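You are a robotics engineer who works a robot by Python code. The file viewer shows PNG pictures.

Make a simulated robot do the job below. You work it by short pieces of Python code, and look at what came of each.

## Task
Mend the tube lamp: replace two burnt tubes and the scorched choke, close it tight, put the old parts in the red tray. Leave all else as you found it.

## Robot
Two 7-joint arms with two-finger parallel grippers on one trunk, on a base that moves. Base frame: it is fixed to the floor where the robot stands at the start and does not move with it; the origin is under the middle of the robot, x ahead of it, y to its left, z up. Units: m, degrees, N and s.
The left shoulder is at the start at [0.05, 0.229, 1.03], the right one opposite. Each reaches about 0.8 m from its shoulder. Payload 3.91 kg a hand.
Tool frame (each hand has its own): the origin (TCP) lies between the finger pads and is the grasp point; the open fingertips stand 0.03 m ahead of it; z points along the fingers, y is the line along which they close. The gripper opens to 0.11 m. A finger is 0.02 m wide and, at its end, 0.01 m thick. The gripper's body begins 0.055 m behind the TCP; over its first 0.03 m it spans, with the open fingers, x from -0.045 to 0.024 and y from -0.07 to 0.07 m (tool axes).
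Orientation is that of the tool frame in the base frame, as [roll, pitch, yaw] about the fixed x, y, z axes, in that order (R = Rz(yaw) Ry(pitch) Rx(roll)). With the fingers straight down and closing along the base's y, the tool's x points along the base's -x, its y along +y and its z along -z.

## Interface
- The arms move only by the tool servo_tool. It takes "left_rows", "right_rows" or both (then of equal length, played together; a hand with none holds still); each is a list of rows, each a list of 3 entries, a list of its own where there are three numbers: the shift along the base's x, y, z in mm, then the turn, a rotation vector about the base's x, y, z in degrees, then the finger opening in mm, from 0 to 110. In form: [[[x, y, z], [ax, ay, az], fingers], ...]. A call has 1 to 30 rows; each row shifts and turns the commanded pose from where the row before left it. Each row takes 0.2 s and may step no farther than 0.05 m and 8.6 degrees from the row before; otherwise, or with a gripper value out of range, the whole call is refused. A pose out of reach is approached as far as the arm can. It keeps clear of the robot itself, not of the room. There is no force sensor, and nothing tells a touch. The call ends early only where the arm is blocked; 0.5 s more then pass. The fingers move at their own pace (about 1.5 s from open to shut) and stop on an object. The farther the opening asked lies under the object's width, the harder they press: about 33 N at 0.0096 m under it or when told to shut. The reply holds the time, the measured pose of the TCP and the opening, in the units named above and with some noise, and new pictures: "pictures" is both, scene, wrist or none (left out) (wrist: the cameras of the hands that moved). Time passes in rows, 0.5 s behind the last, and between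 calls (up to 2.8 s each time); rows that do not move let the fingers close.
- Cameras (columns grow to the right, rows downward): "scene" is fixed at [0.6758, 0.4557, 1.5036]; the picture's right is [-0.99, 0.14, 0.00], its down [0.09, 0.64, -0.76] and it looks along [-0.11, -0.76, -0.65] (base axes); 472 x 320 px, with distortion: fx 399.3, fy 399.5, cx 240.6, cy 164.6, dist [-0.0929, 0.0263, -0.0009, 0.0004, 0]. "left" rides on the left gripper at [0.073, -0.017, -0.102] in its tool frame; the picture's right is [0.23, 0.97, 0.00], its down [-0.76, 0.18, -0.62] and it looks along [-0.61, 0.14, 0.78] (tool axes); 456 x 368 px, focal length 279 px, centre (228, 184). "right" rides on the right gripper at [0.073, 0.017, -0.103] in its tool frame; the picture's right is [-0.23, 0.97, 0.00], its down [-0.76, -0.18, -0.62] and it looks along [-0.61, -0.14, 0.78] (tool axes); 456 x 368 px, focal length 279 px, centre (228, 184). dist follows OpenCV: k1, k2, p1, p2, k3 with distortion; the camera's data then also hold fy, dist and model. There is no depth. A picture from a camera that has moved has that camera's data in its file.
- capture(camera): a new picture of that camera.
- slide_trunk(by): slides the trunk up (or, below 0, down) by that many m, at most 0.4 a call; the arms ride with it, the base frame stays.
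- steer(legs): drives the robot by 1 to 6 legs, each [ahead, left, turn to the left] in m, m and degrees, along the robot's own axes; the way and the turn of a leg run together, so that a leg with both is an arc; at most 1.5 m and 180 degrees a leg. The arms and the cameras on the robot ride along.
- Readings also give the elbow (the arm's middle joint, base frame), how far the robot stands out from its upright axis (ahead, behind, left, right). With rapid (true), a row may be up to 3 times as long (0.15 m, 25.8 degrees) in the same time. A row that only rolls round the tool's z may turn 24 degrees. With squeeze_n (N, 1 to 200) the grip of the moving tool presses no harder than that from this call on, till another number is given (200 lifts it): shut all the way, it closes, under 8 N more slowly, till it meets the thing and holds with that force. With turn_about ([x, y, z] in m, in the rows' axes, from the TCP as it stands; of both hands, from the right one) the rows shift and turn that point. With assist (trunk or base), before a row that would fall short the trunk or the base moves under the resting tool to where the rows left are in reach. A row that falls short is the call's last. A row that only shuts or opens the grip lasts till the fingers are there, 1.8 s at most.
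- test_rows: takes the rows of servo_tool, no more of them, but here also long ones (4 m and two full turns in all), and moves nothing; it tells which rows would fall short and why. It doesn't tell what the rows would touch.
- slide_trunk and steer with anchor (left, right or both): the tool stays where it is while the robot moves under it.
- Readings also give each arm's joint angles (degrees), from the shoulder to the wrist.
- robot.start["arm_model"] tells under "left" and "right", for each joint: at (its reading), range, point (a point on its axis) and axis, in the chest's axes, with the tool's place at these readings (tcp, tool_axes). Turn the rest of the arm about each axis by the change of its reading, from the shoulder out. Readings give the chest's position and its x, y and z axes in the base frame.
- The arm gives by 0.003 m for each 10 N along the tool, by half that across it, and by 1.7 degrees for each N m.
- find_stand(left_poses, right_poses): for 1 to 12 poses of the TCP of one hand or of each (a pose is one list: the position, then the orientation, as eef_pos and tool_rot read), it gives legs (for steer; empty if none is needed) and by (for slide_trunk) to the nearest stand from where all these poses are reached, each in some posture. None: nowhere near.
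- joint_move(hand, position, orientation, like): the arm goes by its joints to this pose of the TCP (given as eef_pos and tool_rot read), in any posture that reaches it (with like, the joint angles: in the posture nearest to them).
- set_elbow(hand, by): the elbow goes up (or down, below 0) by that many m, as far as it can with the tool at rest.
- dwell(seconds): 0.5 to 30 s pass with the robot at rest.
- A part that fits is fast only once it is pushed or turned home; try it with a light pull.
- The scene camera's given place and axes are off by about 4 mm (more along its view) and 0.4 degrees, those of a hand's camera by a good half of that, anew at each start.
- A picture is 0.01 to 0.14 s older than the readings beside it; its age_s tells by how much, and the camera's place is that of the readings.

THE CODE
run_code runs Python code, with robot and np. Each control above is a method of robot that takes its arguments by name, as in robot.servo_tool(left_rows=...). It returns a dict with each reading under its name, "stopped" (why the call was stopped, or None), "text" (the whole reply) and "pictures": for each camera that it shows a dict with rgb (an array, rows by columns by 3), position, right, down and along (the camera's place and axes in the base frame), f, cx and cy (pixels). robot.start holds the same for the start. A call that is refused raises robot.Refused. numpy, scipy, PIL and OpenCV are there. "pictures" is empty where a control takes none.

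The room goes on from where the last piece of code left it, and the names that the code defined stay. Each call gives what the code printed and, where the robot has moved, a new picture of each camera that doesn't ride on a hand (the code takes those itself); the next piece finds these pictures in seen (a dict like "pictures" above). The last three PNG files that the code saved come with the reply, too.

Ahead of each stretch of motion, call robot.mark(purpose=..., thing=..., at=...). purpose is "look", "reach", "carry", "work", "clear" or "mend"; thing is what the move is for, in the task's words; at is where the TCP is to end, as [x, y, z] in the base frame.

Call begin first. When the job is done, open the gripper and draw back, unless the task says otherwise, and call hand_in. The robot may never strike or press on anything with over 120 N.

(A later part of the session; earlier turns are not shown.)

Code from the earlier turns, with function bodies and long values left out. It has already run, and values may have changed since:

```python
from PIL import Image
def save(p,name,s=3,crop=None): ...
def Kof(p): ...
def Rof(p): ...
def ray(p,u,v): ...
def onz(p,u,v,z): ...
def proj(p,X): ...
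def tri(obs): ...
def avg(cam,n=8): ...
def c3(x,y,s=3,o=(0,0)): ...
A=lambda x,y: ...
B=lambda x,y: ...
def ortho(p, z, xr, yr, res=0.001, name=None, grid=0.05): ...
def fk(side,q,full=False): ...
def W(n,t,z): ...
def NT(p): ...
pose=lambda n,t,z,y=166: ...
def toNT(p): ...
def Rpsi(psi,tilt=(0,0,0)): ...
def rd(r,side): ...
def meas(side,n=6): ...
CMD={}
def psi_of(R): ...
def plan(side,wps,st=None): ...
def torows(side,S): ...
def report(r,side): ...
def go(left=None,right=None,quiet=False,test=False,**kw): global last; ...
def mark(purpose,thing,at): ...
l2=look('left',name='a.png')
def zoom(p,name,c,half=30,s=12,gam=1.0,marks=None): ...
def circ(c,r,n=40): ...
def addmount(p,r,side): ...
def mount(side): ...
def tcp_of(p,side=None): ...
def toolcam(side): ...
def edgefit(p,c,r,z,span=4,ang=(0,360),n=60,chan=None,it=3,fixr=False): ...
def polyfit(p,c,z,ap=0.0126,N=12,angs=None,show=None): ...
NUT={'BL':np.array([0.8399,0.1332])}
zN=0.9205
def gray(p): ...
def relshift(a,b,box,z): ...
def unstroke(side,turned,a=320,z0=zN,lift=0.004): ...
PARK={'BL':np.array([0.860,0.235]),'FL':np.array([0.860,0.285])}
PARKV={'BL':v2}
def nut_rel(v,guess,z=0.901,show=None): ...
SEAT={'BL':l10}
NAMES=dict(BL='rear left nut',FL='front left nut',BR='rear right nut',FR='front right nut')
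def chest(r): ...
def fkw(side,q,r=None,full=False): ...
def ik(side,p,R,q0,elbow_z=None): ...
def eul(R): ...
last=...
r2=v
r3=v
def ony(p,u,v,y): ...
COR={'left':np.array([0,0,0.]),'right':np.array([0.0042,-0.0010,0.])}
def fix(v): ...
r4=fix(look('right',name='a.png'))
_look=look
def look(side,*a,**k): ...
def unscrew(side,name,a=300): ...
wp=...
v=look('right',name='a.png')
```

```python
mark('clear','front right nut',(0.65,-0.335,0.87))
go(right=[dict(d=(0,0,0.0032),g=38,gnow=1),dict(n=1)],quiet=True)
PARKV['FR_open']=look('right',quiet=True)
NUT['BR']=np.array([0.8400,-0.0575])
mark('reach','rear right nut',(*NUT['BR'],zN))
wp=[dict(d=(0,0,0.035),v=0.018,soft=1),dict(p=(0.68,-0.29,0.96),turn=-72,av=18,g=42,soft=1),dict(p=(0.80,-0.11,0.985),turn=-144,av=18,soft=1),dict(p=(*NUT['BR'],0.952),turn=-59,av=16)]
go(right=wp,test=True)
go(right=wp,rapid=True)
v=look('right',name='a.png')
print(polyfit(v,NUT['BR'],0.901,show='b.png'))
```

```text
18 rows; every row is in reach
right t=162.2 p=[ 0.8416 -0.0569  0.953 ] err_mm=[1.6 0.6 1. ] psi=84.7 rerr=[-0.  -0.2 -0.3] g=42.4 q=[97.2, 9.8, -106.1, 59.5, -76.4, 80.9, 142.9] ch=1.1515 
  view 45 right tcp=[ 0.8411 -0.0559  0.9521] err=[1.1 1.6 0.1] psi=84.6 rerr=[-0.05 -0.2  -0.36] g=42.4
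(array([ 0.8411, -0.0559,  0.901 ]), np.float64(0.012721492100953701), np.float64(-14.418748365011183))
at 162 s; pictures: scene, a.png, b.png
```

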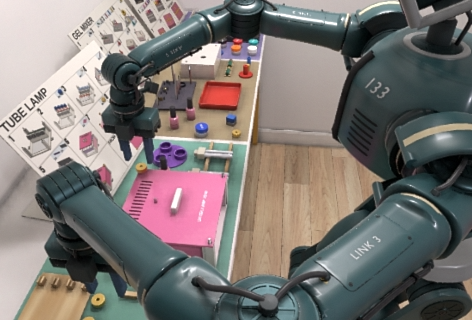

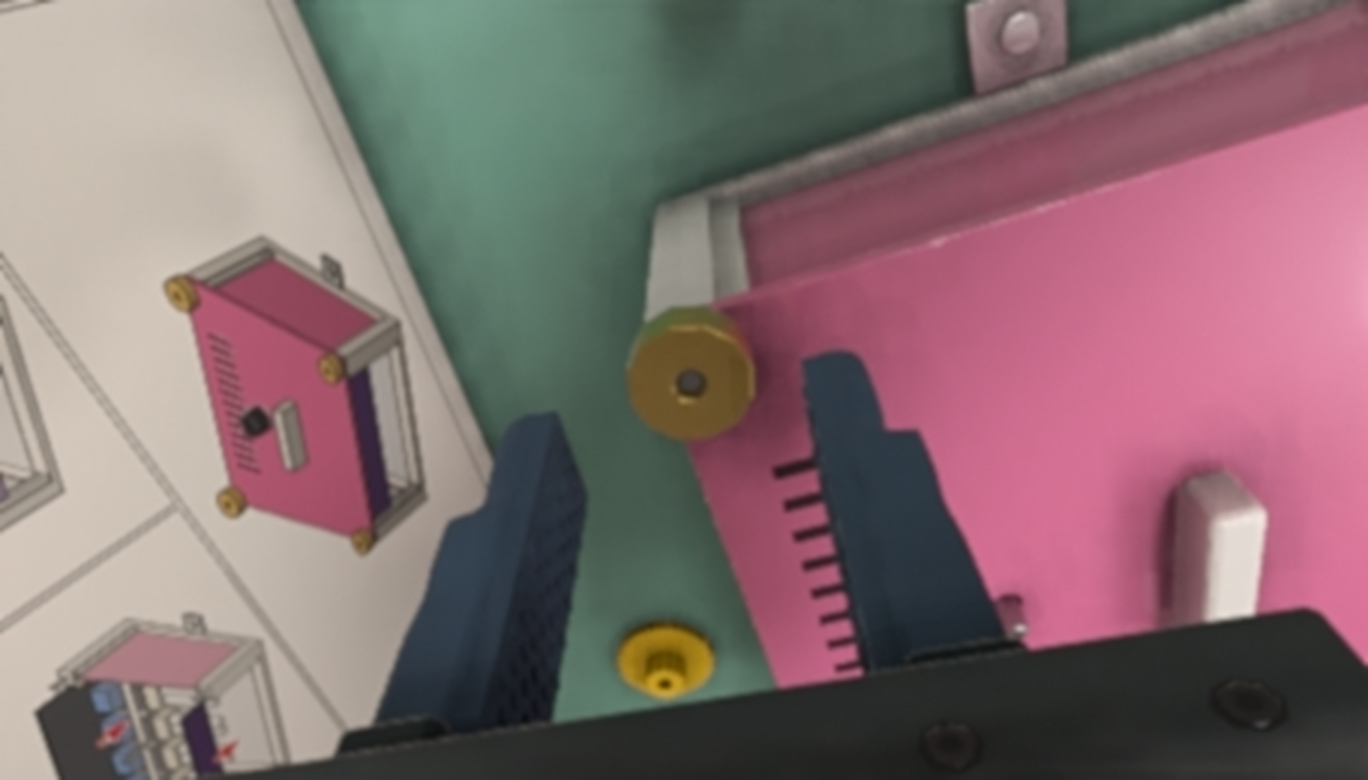

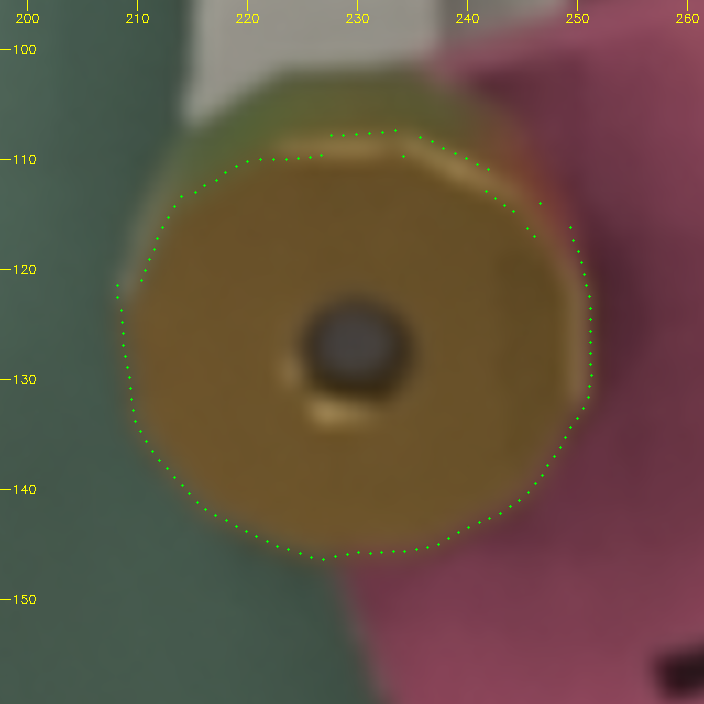

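```python
go(right=[dict(p=(*NUT['BR'],0.933),g=36,v=0.012,turn=-7),dict(p=(*NUT['BR'],zN),v=0.007)],quiet=True)
v,tot=unscrew('right','BR')
save(v,'a.png',3,(0,0,456,260))
```

```text
view 46 right tcp=[ 0.8411 -0.0581  0.9202] err=[ 1.1 -0.6 -0.3] psi=77.9 rerr=[-0.12 -0.1  -0.06] g=24.7
right t=167.7 p=[ 0.8392 -0.0567  0.9211] err_mm=[-0.8  0.8  0.6] psi=18.2 rerr=[0.2 0.1 0.2] g=24.1 q=[89.0, 10.8, -96.8, 59.3, -87.1, 83.4, -149.8] ch=1.1515 
  view 47 right tcp=[ 0.8388 -0.0569  0.9229] err=[-1.2  0.6  1.1] psi=18.3 rerr=[0.02 0.23 0.31] g=24.8
    600 -150.0 [ 0.8385 -0.0565  0.9231]
  view 48 right tcp=[ 0.8398 -0.0566  0.9239] err=[-0.2  0.9  1.2] psi=18.0 rerr=[0.18 0.28 0.04] g=23.2
    900 -150.0 [ 0.839  -0.0564  0.9233]
  view 49 right tcp=[ 0.8393 -0.0561  0.9248] err=[-0.7  1.4  1.3] psi=18.0 rerr=[0.14 0.19 0.02] g=24.5
    1200 -149.7 [ 0.8398 -0.0571  0.9241]
  view 50 right tcp=[ 0.8391 -0.0562  0.9303] err=[-0.9  1.3  1. ] psi=18.3 rerr=[0.2  0.35 0.29] g=24.7
    1500 -150.3 [ 0.8394 -0.0564  0.9315]
at 195 s; pictures: scene, a.png
```

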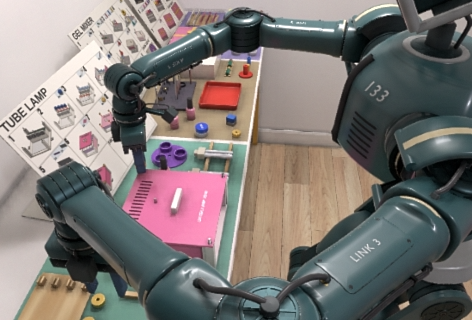

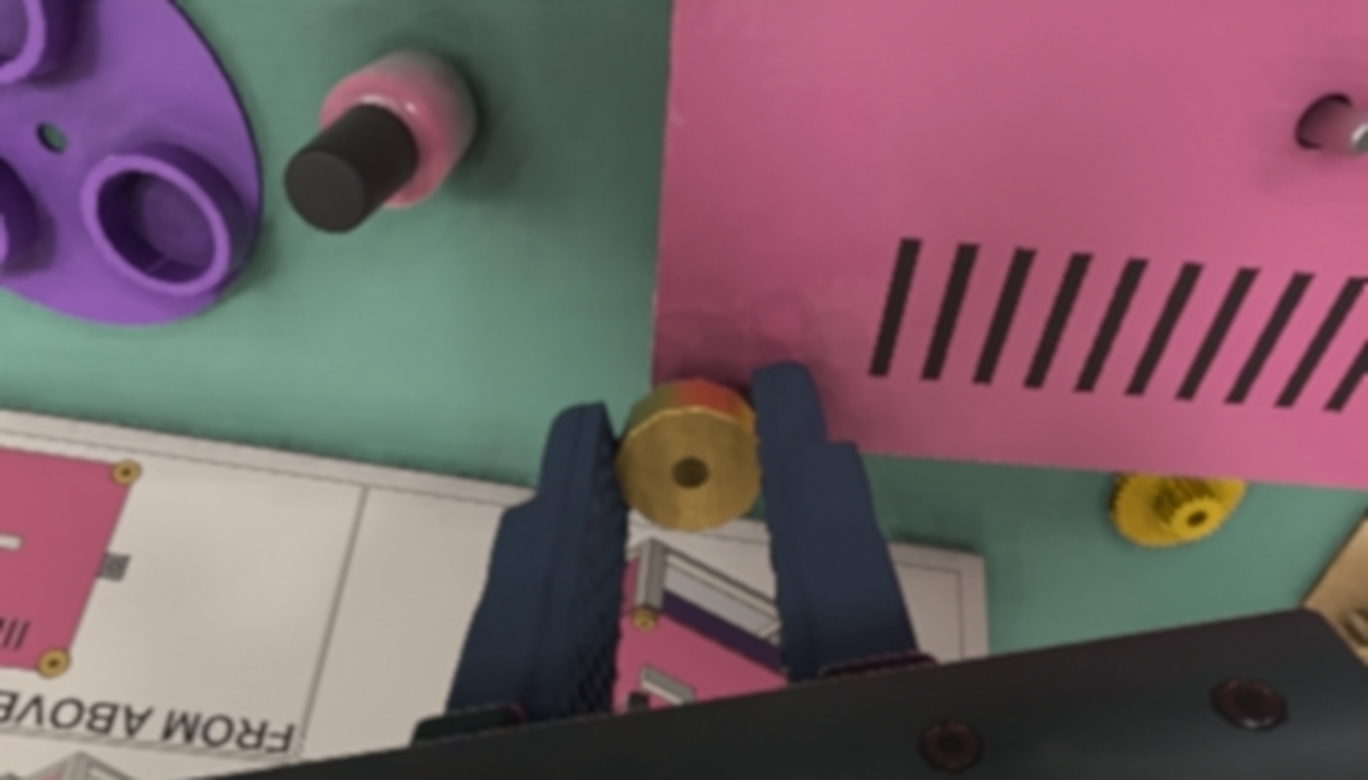

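```python
mark('carry','rear right nut',(*PARK['BR'],0.832))
wr=[dict(d=(0,0,0.018),v=0.007),dict(p=(0.82,-0.10,0.96),turn=-4,soft=1),dict(p=(0.703,-0.325,0.92),turn=-10,v=0.035,soft=1),dict(p=(*PARK['BR'],0.845),turn=-4,v=0.02),dict(p=(*PARK['BR'],0.837),v=0.005),dict(p=(*PARK['BR'],0.8300),v=0.0035)]
HND=np.array([0.7345,0.0385])
wl=[dict(n=8),dict(p=(0.74,0.07,0.975),v=0.028,g=34,soft=1),dict(p=(*HND,0.952),v=0.015,g=32)]
go(left=wl,right=wr)
v=look('right',name='a.png'); PARKV['BR']=v
lh=look('left',name='b.png')
```

```text
left t=199.6 p=[0.7335 0.0376 0.9505] err_mm=[-1.  -0.9 -1.5] psi=90.1 rerr=[0.3 0.1 0.2] g=32.2 q=[93.8, 19.4, -95.9, 90.6, -86.3, 85.6, -19.1] ch=1.145 
right t=199.6 p=[ 0.7013 -0.3342  0.8317] err_mm=[1.3 0.8 1.7] psi=0.1 rerr=[-0.1 -0.2  0.1] g=24.7 q=[84.7, 63.9, -106.1, 102.0, -97.2, 70.1, -140.4] ch=1.145 
  view 51 right tcp=[ 0.6987 -0.3349  0.8319] err=[-1.3  0.1  1.9] psi=0.1 rerr=[-0.16 -0.25  0.14] g=24.7
  view 52 left tcp=[0.7324 0.0393 0.95  ] err=[-2.1  0.8 -2. ] psi=90.1 rerr=[0.13 0.18 0.13] g=32.2
at 200 s; pictures: scene, a.png, b.png
```

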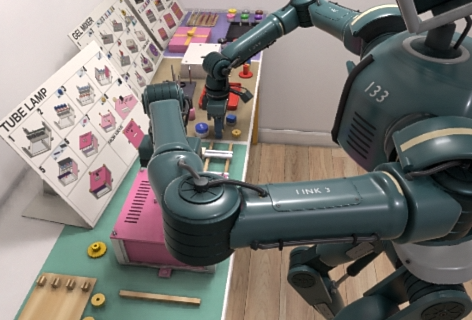

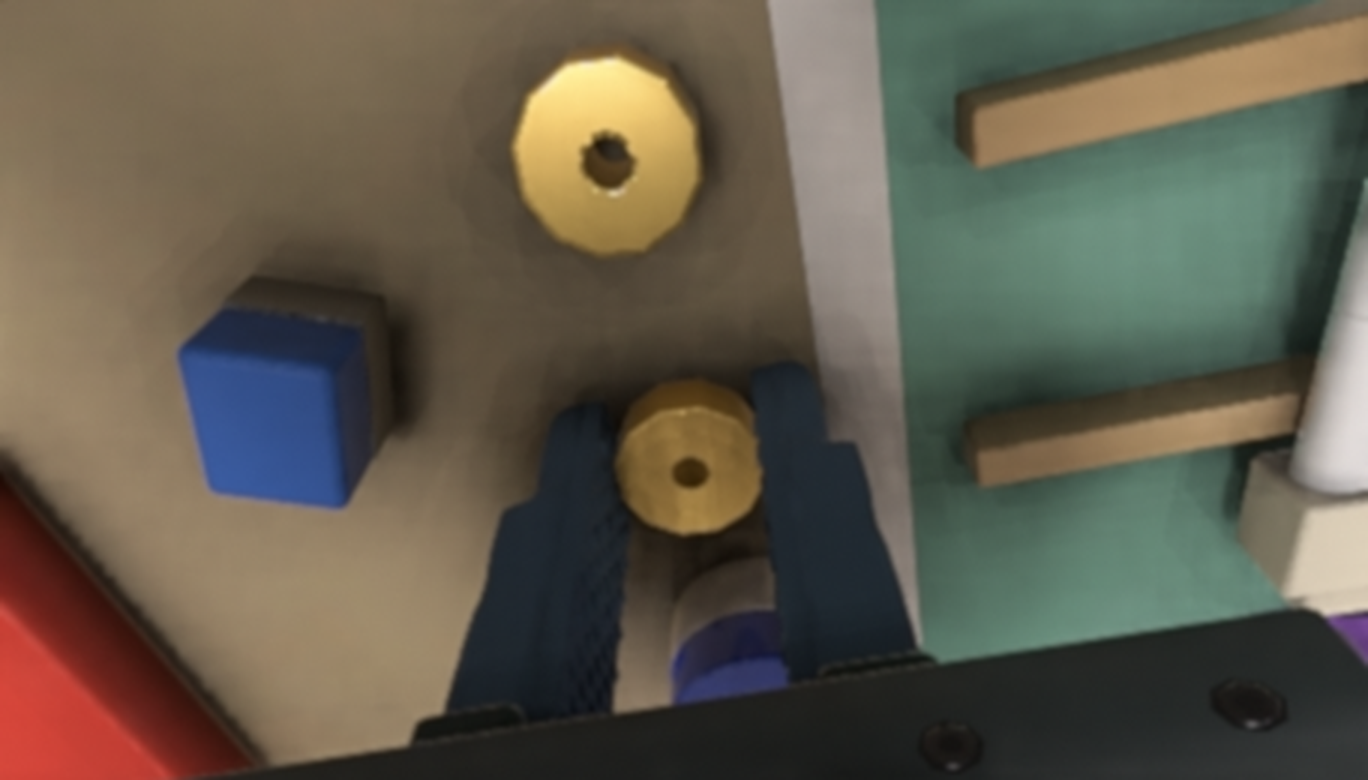

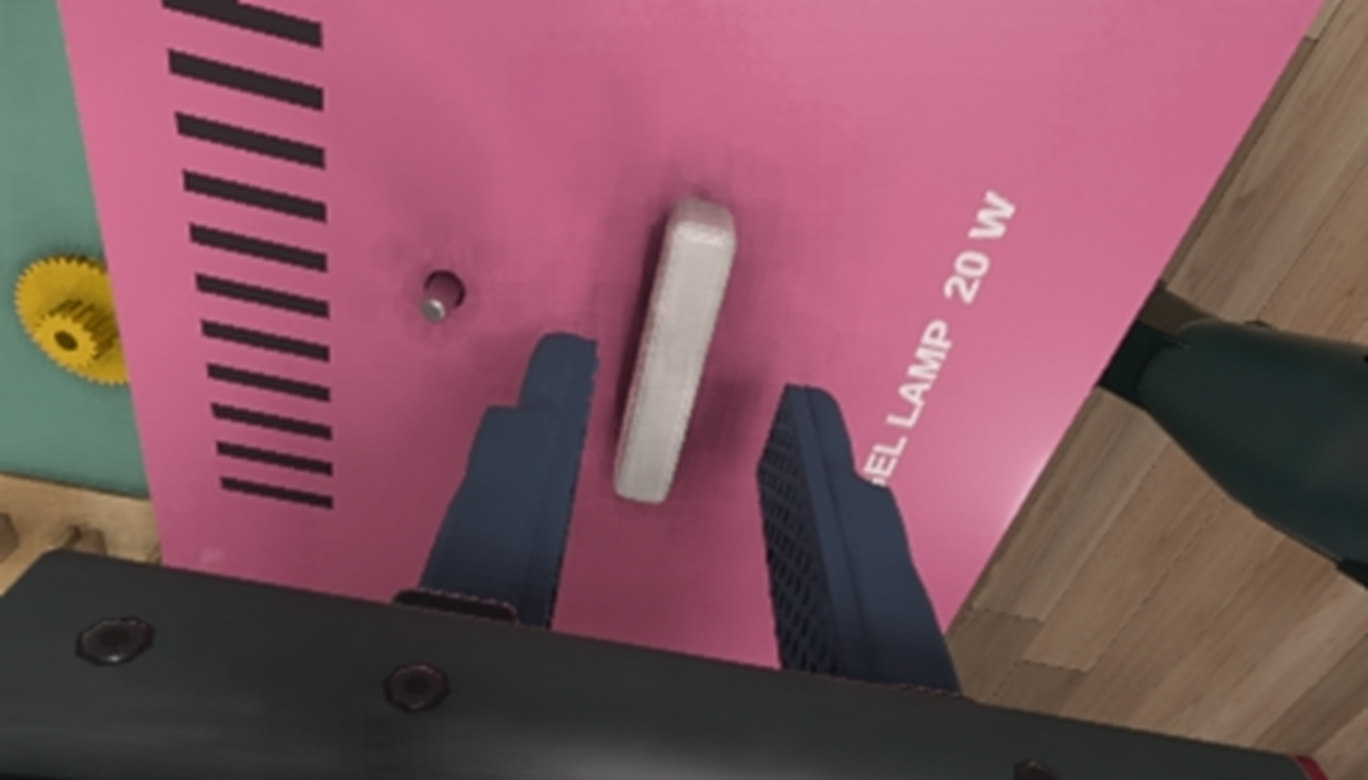

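```python
print(tri([(lh,*c3(640,497)),(l2,*c3(856,137))]),tri([(lh,*c3(703,232)),(l2,*c3(580,66))]))
a=ortho(lh,0.902,(0.70,0.80),(-0.01,0.09),0.000125,None,0.01)
b=ortho(lh,0.887,(0.74,0.84),(-0.01,0.09),0.000125,None,0.01)
Image.fromarray(np.hstack([a,b])).save('a.png')
```

```text
(array([0.7344, 0.0671, 0.9051]), [1.1, 1.1]) (array([0.7348, 0.0112, 0.902 ]), [0.6, 0.6])
Traceback (most recent call last):
  File "code50", line 5, in <module>
    Image.fromarray(np.hstack([a,b])).save('a.png')
                    ~~~~~~~~~^^^^^^^
ValueError: all the input array dimensions except for the concatenation axis must match exactly, but along dimension 0, the array at index 0 has size 801 and the array at index 1 has size 800
at 200 s; pictures: none, as the robot has not moved
```

```python
def hs(*ims): 
    h=min(i.shape[0] for i in ims); return np.hstack([i[:h] for i in ims])
def vs(*ims): 
    w=min(i.shape[1] for i in ims); return np.vstack([i[:,:w] for i in ims])
def sv(im,name): Image.fromarray(im).save(name)
sv(hs(a,b),'a.png')
```

```text
at 200 s; pictures: a.png
```

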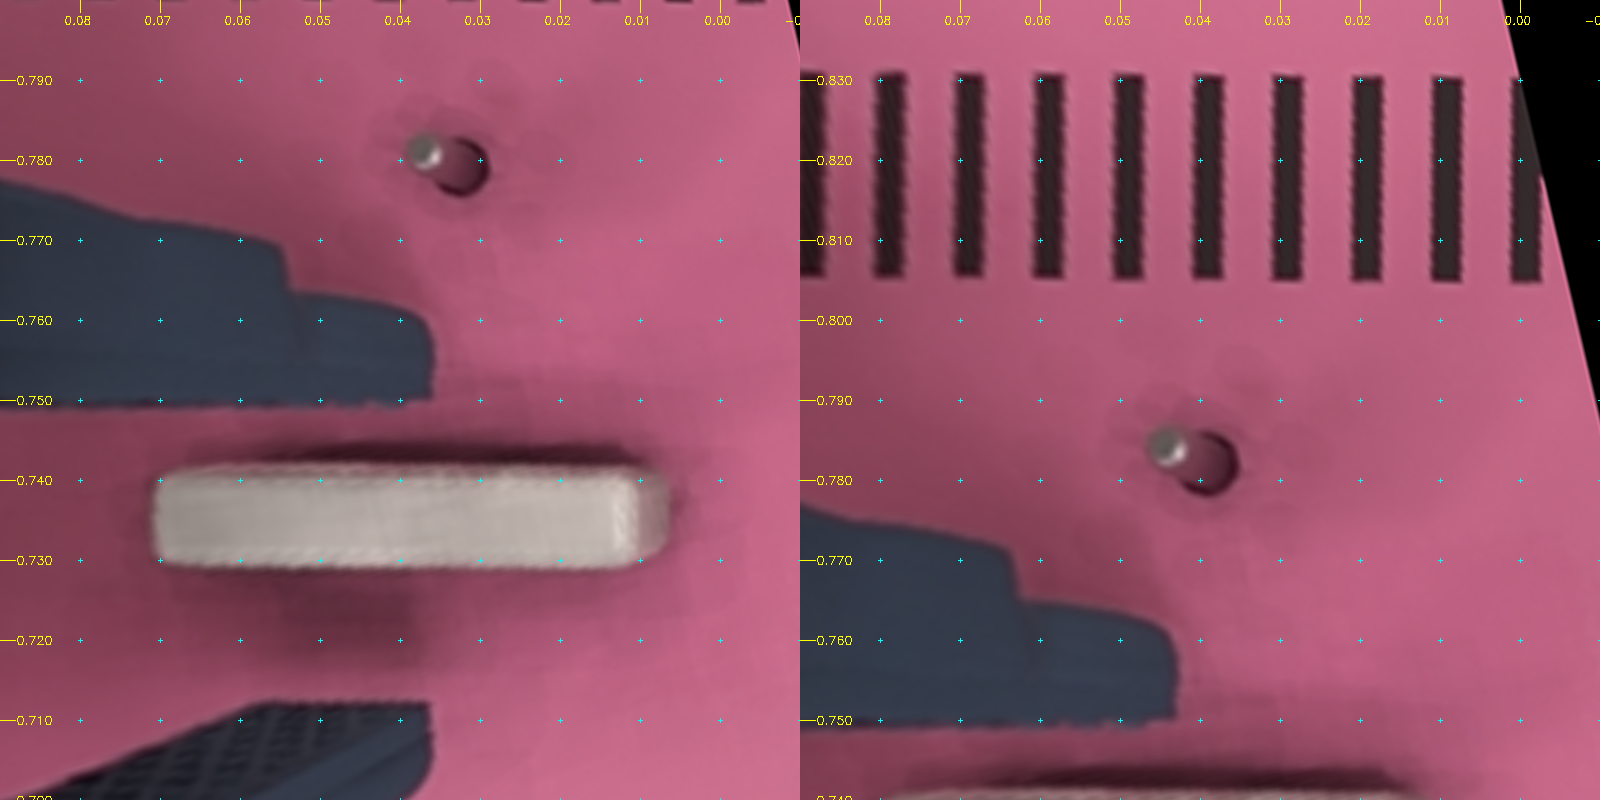

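```python
HND=np.array([0.7366,0.0390])
mark('reach','lid',(*HND,0.9215))
go(left=[dict(p=(*HND,0.934),turn=-0.4,g=26,v=0.010),dict(p=(*HND,0.9215),v=0.006)],
   right=[dict(d=(0,0,0.002),g=38,gnow=1),dict(n=2),dict(d=(0,0,0.04),v=0.02)],quiet=True)
lh1=look('left',name='a.png'); PARKV['BR_up']=look('right')
go(left=[dict(g=0,gnow=1)])
lh2=look('left',name='b.png')
```

```text
view 53 left tcp=[0.7358 0.0386 0.9203] err=[-0.8 -0.4 -1.2] psi=89.6 rerr=[0.17 0.19 0.09] g=26.1
  view 54 right tcp=[ 0.6999 -0.3339  0.8713] err=[-0.1  1.1 -0.7] psi=0.2 rerr=[-0.16 -0.2   0.18] g=37.4
left t=201.8 p=[0.7373 0.0374 0.9199] err_mm=[ 0.7 -1.6 -1.6] psi=89.5 rerr=[ 0.3  0.2 -0. ] g=11.8 q=[91.0, 19.0, -97.6, 89.6, -88.9, 82.9, -20.0] ch=1.1449 
  view 55 left tcp=[0.7358 0.0384 0.9204] err=[-0.8 -0.6 -1.1] psi=89.6 rerr=[0.17 0.18 0.06] g=11.8
at 202 s; pictures: scene, a.png, b.png
```

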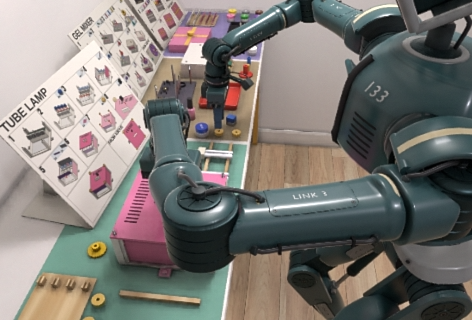

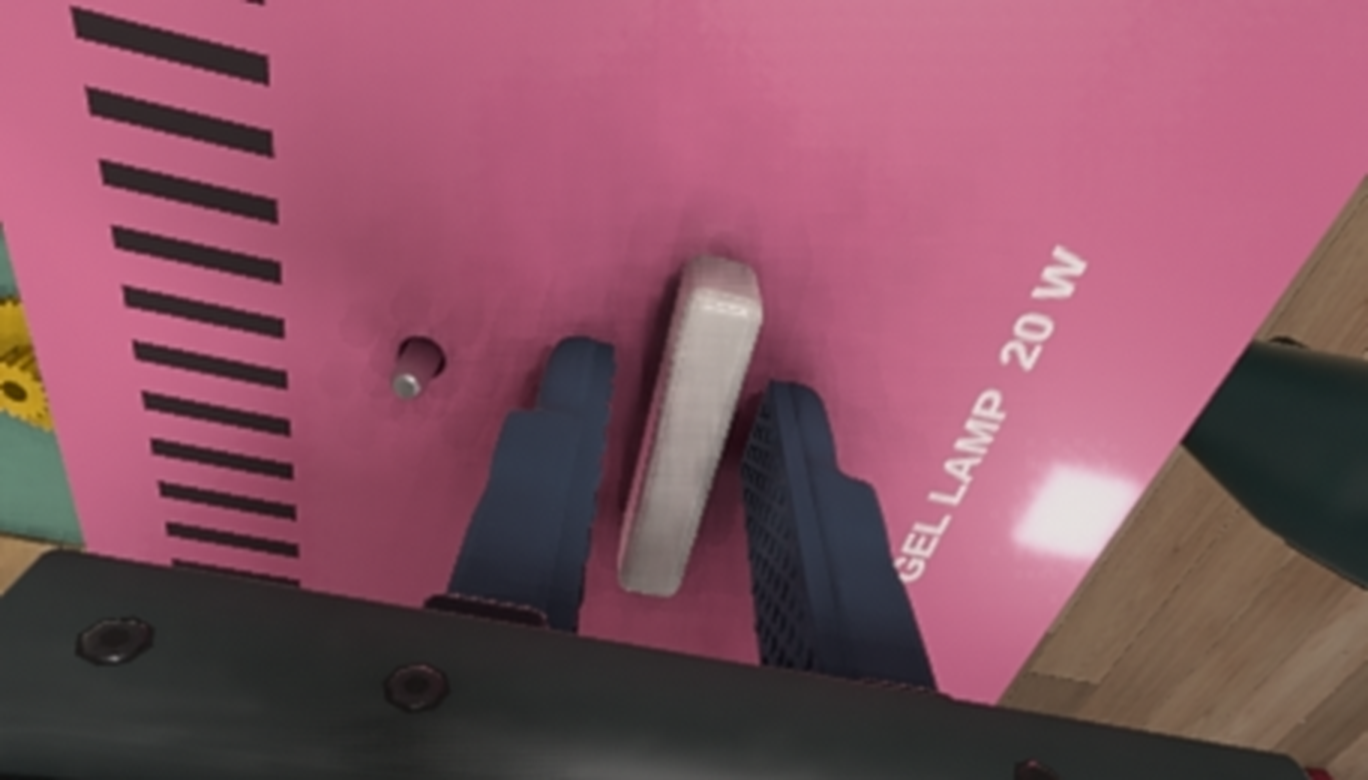

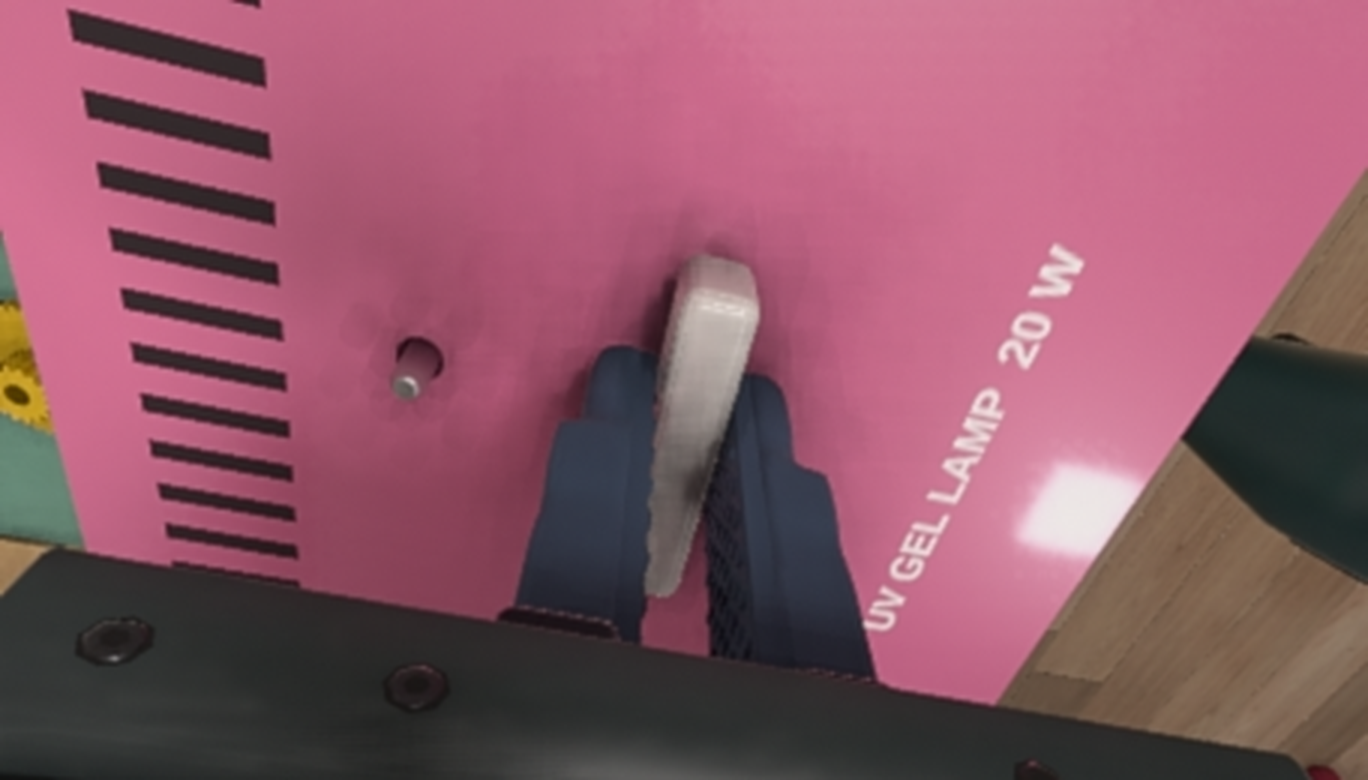

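```python
mark('carry','lid',(0.72,0.272,0.845))
go(left=[dict(d=(0,0,0.022),v=0.0045)])
lh3=look('left',name='a.png')
sc=look('scene',name='b.png',s=7,crop=(90,140,250,300))
```

```text
left t=203.1 p=[0.735  0.0385 0.9424] err_mm=[-1.6 -0.5 -1.1] psi=89.5 rerr=[ 0.3  0.2 -0. ] g=11.8 q=[92.9, 19.3, -96.1, 90.0, -87.1, 85.1, -20.1] ch=1.1449 
  view 56 left tcp=[0.7364 0.039  0.9419] err=[-0.2  0.  -1.6] psi=89.5 rerr=[ 0.13  0.2  -0.02] g=11.8
at 203 s; pictures: scene, a.png, b.png
```

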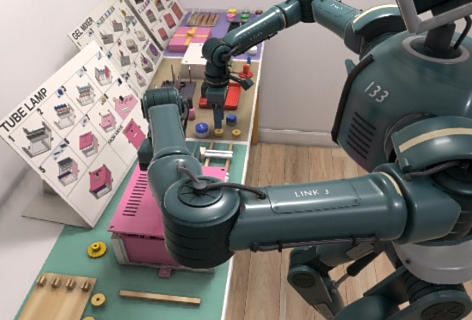

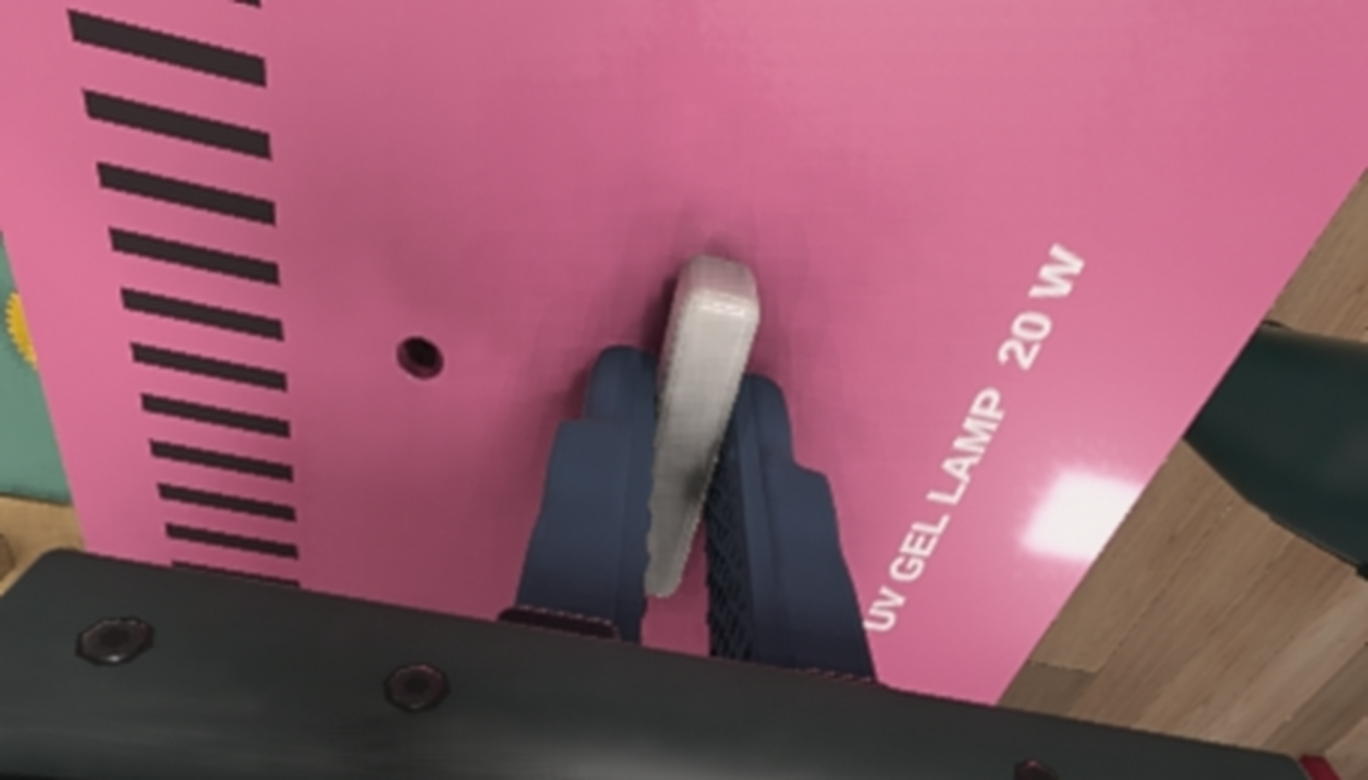

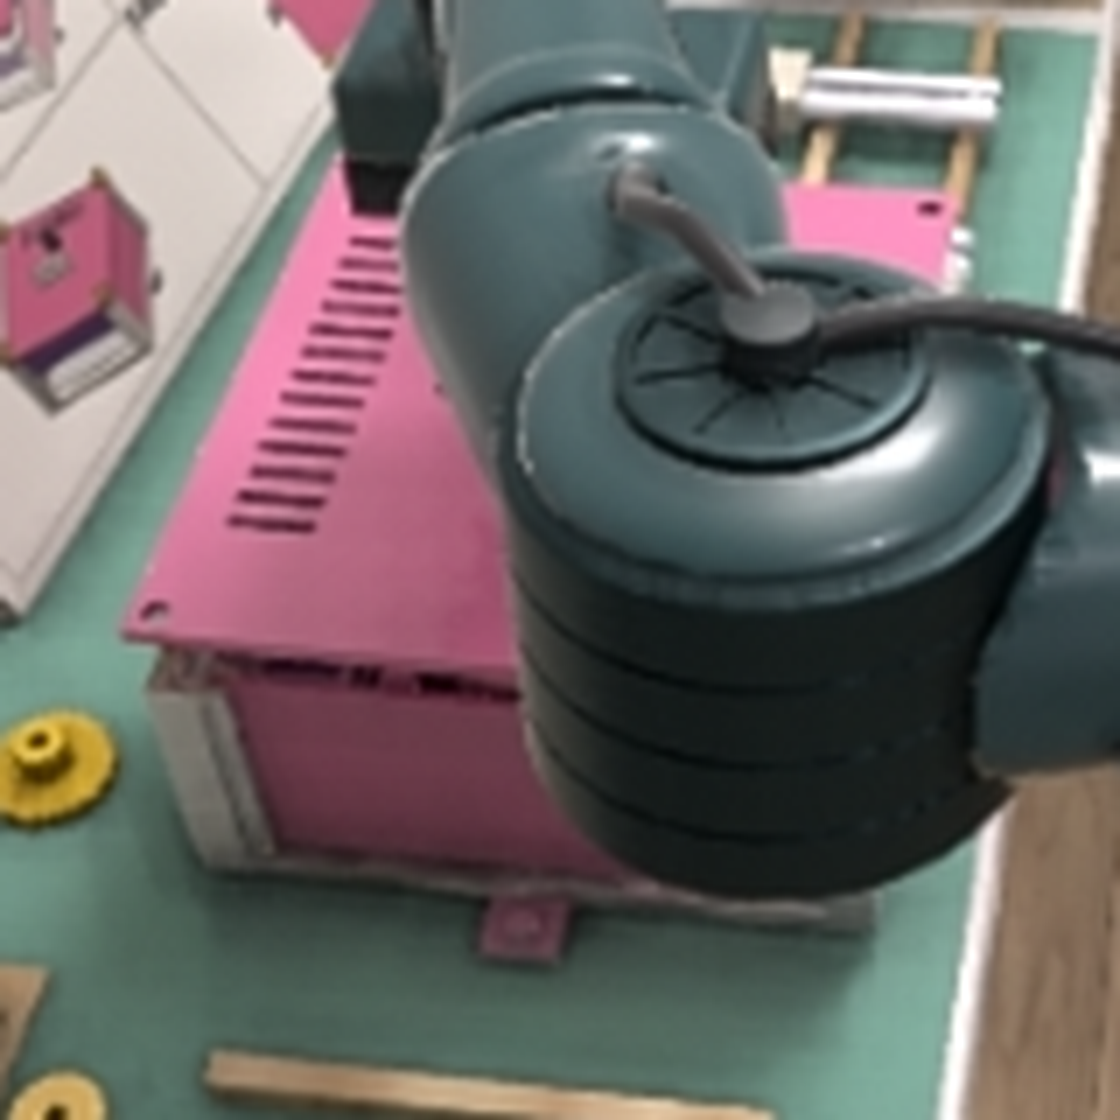

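```python
LID_HOME=lh2['cmd']['p'].copy(); LID_R=lh2['cmd']['R'].copy()
LIDP=np.array([0.7205,0.272])
wp=[dict(d=(0,0.003,0.016),v=0.016,soft=1),dict(p=(0.722,0.255,0.955),v=0.03,soft=1),dict(p=(*LIDP,0.925),v=0.02,soft=1),dict(p=(*LIDP,0.858),v=0.02),dict(p=(*LIDP,0.8445),v=0.0045)]
go(left=wp)
lp1=look('left',name='a.png')
sc=look('scene',8,name='b.png',s=8,crop=(90,140,250,300))
```

```text
left t=207.3 p=[0.7208 0.2715 0.8475] err_mm=[ 0.3 -0.5  3. ] psi=89.5 rerr=[ 0.3  0.1 -0. ] g=11.8 q=[83.0, 54.5, -101.2, 100.7, -97.4, 74.4, -42.8] ch=1.1494 
  view 58 left tcp=[0.7203 0.2712 0.8474] err=[-0.2 -0.8  2.9] psi=89.5 rerr=[ 0.2   0.12 -0.01] g=11.8
at 207 s; pictures: scene, a.png, b.png
```

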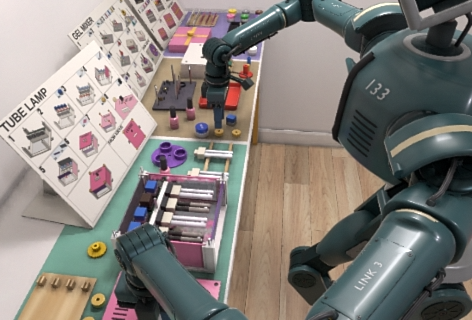

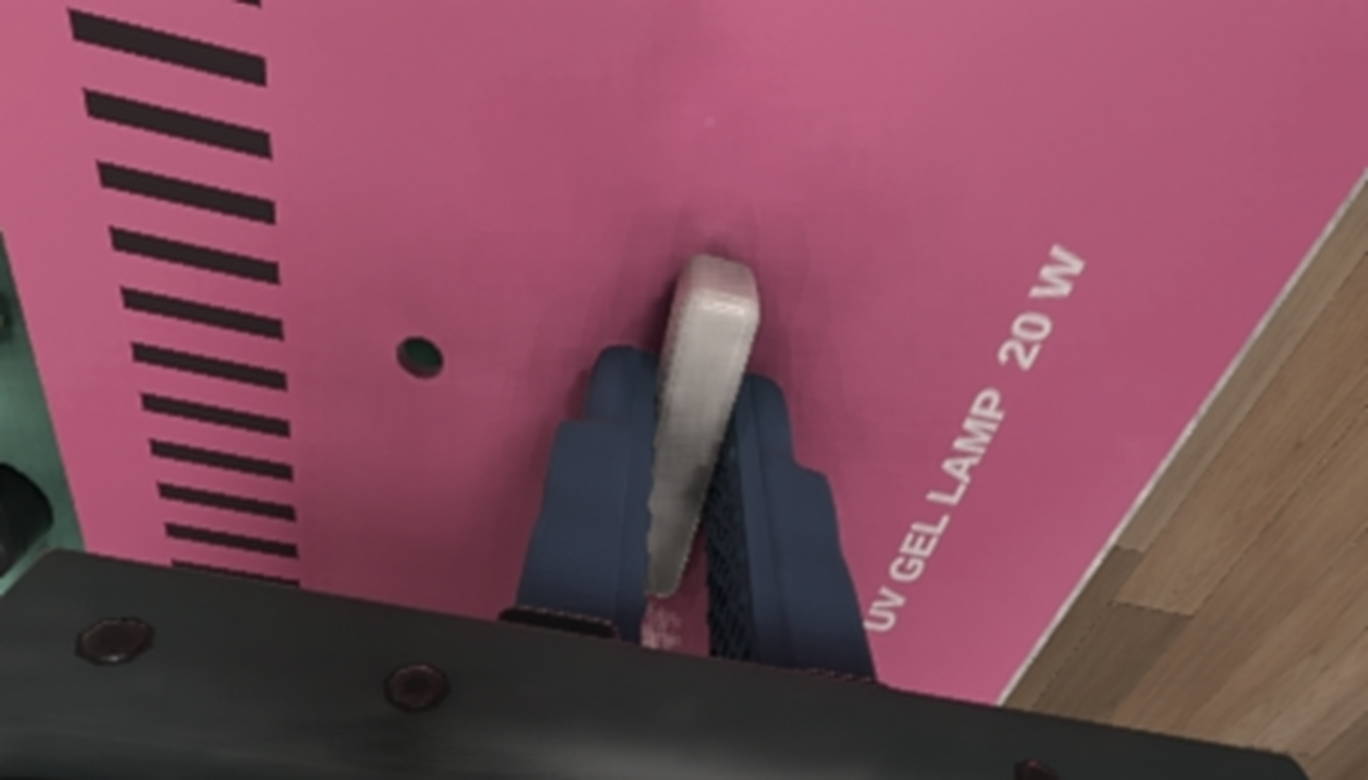

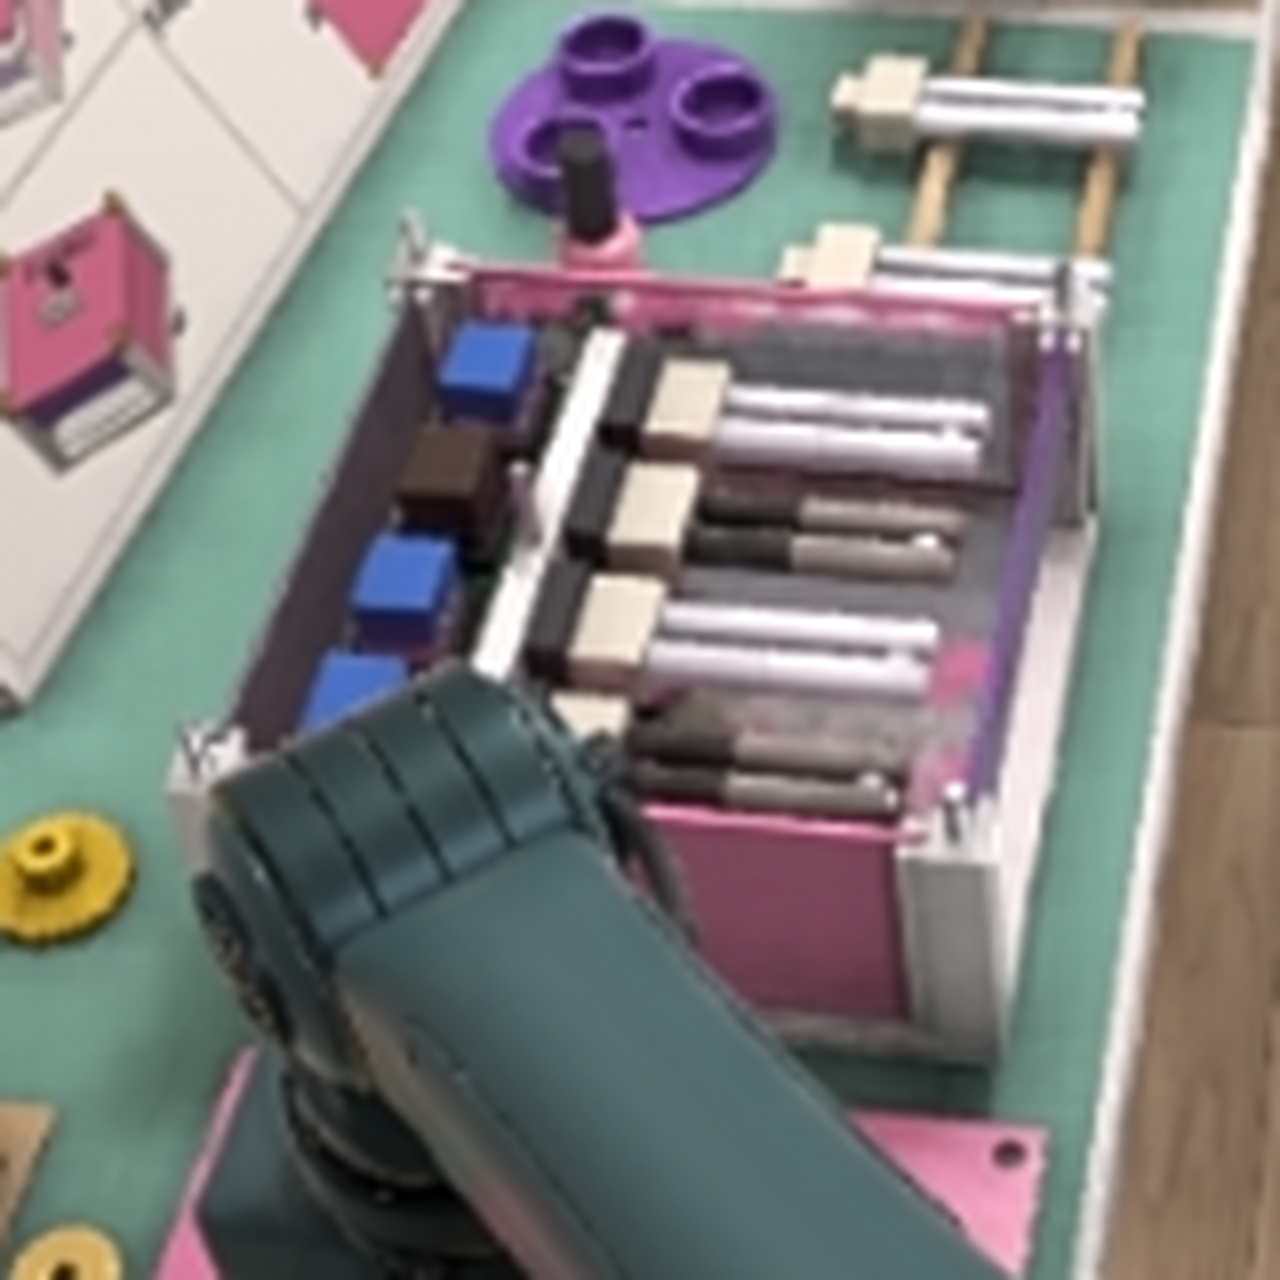

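```python
mark('clear','lid',(0.71,0.36,0.91))
go(left=[dict(d=(0,0,0.0038)),dict(g=28,gnow=1)],quiet=True)
lp2=look('left',name='c.png')
mark('reach','burnt tube',(0.745,0.016,0.89))
wl=[dict(d=(0,0,0.04),v=0.02,soft=1),dict(p=(0.71,0.36,0.91),v=0.025)]
wr=[dict(p=(0.695,-0.27,0.96),v=0.035,soft=1),dict(p=(0.685,-0.02,1.01),v=0.04,g=35)]
go(left=wl,right=wr)
ri0=look('right',8,name='a.png')
sc1=look('scene',8,name='b.png',s=8,crop=(90,140,250,300))
```

```text
view 60 left tcp=[0.7201 0.2722 0.8463] err=[-0.4  0.2 -2. ] psi=89.6 rerr=[0.08 0.07 0.02] g=28.5
left t=211.2 p=[0.7094 0.3601 0.908 ] err_mm=[-0.6  0.1 -2. ] psi=89.5 rerr=[ 0.3  0.1 -0. ] g=28.5 q=[91.0, 68.1, -100.1, 102.0, -91.6, 81.1, -56.4] ch=1.1468 
right t=211.2 p=[ 0.6859 -0.0183  1.0107] err_mm=[0.9 1.7 0.7] psi=-0.0 rerr=[-0.  -0.1  0. ] g=35.9 q=[100.2, 18.9, -92.3, 99.1, -80.4, 89.5, -100.1] ch=1.1468 
  view 61 right tcp=[ 0.6851 -0.0193  1.0114] err=[0.1 0.7 1.4] psi=-0.1 rerr=[-0.04 -0.14 -0.05] g=35.9
at 211 s; pictures: scene, c.png, a.png, b.png
```

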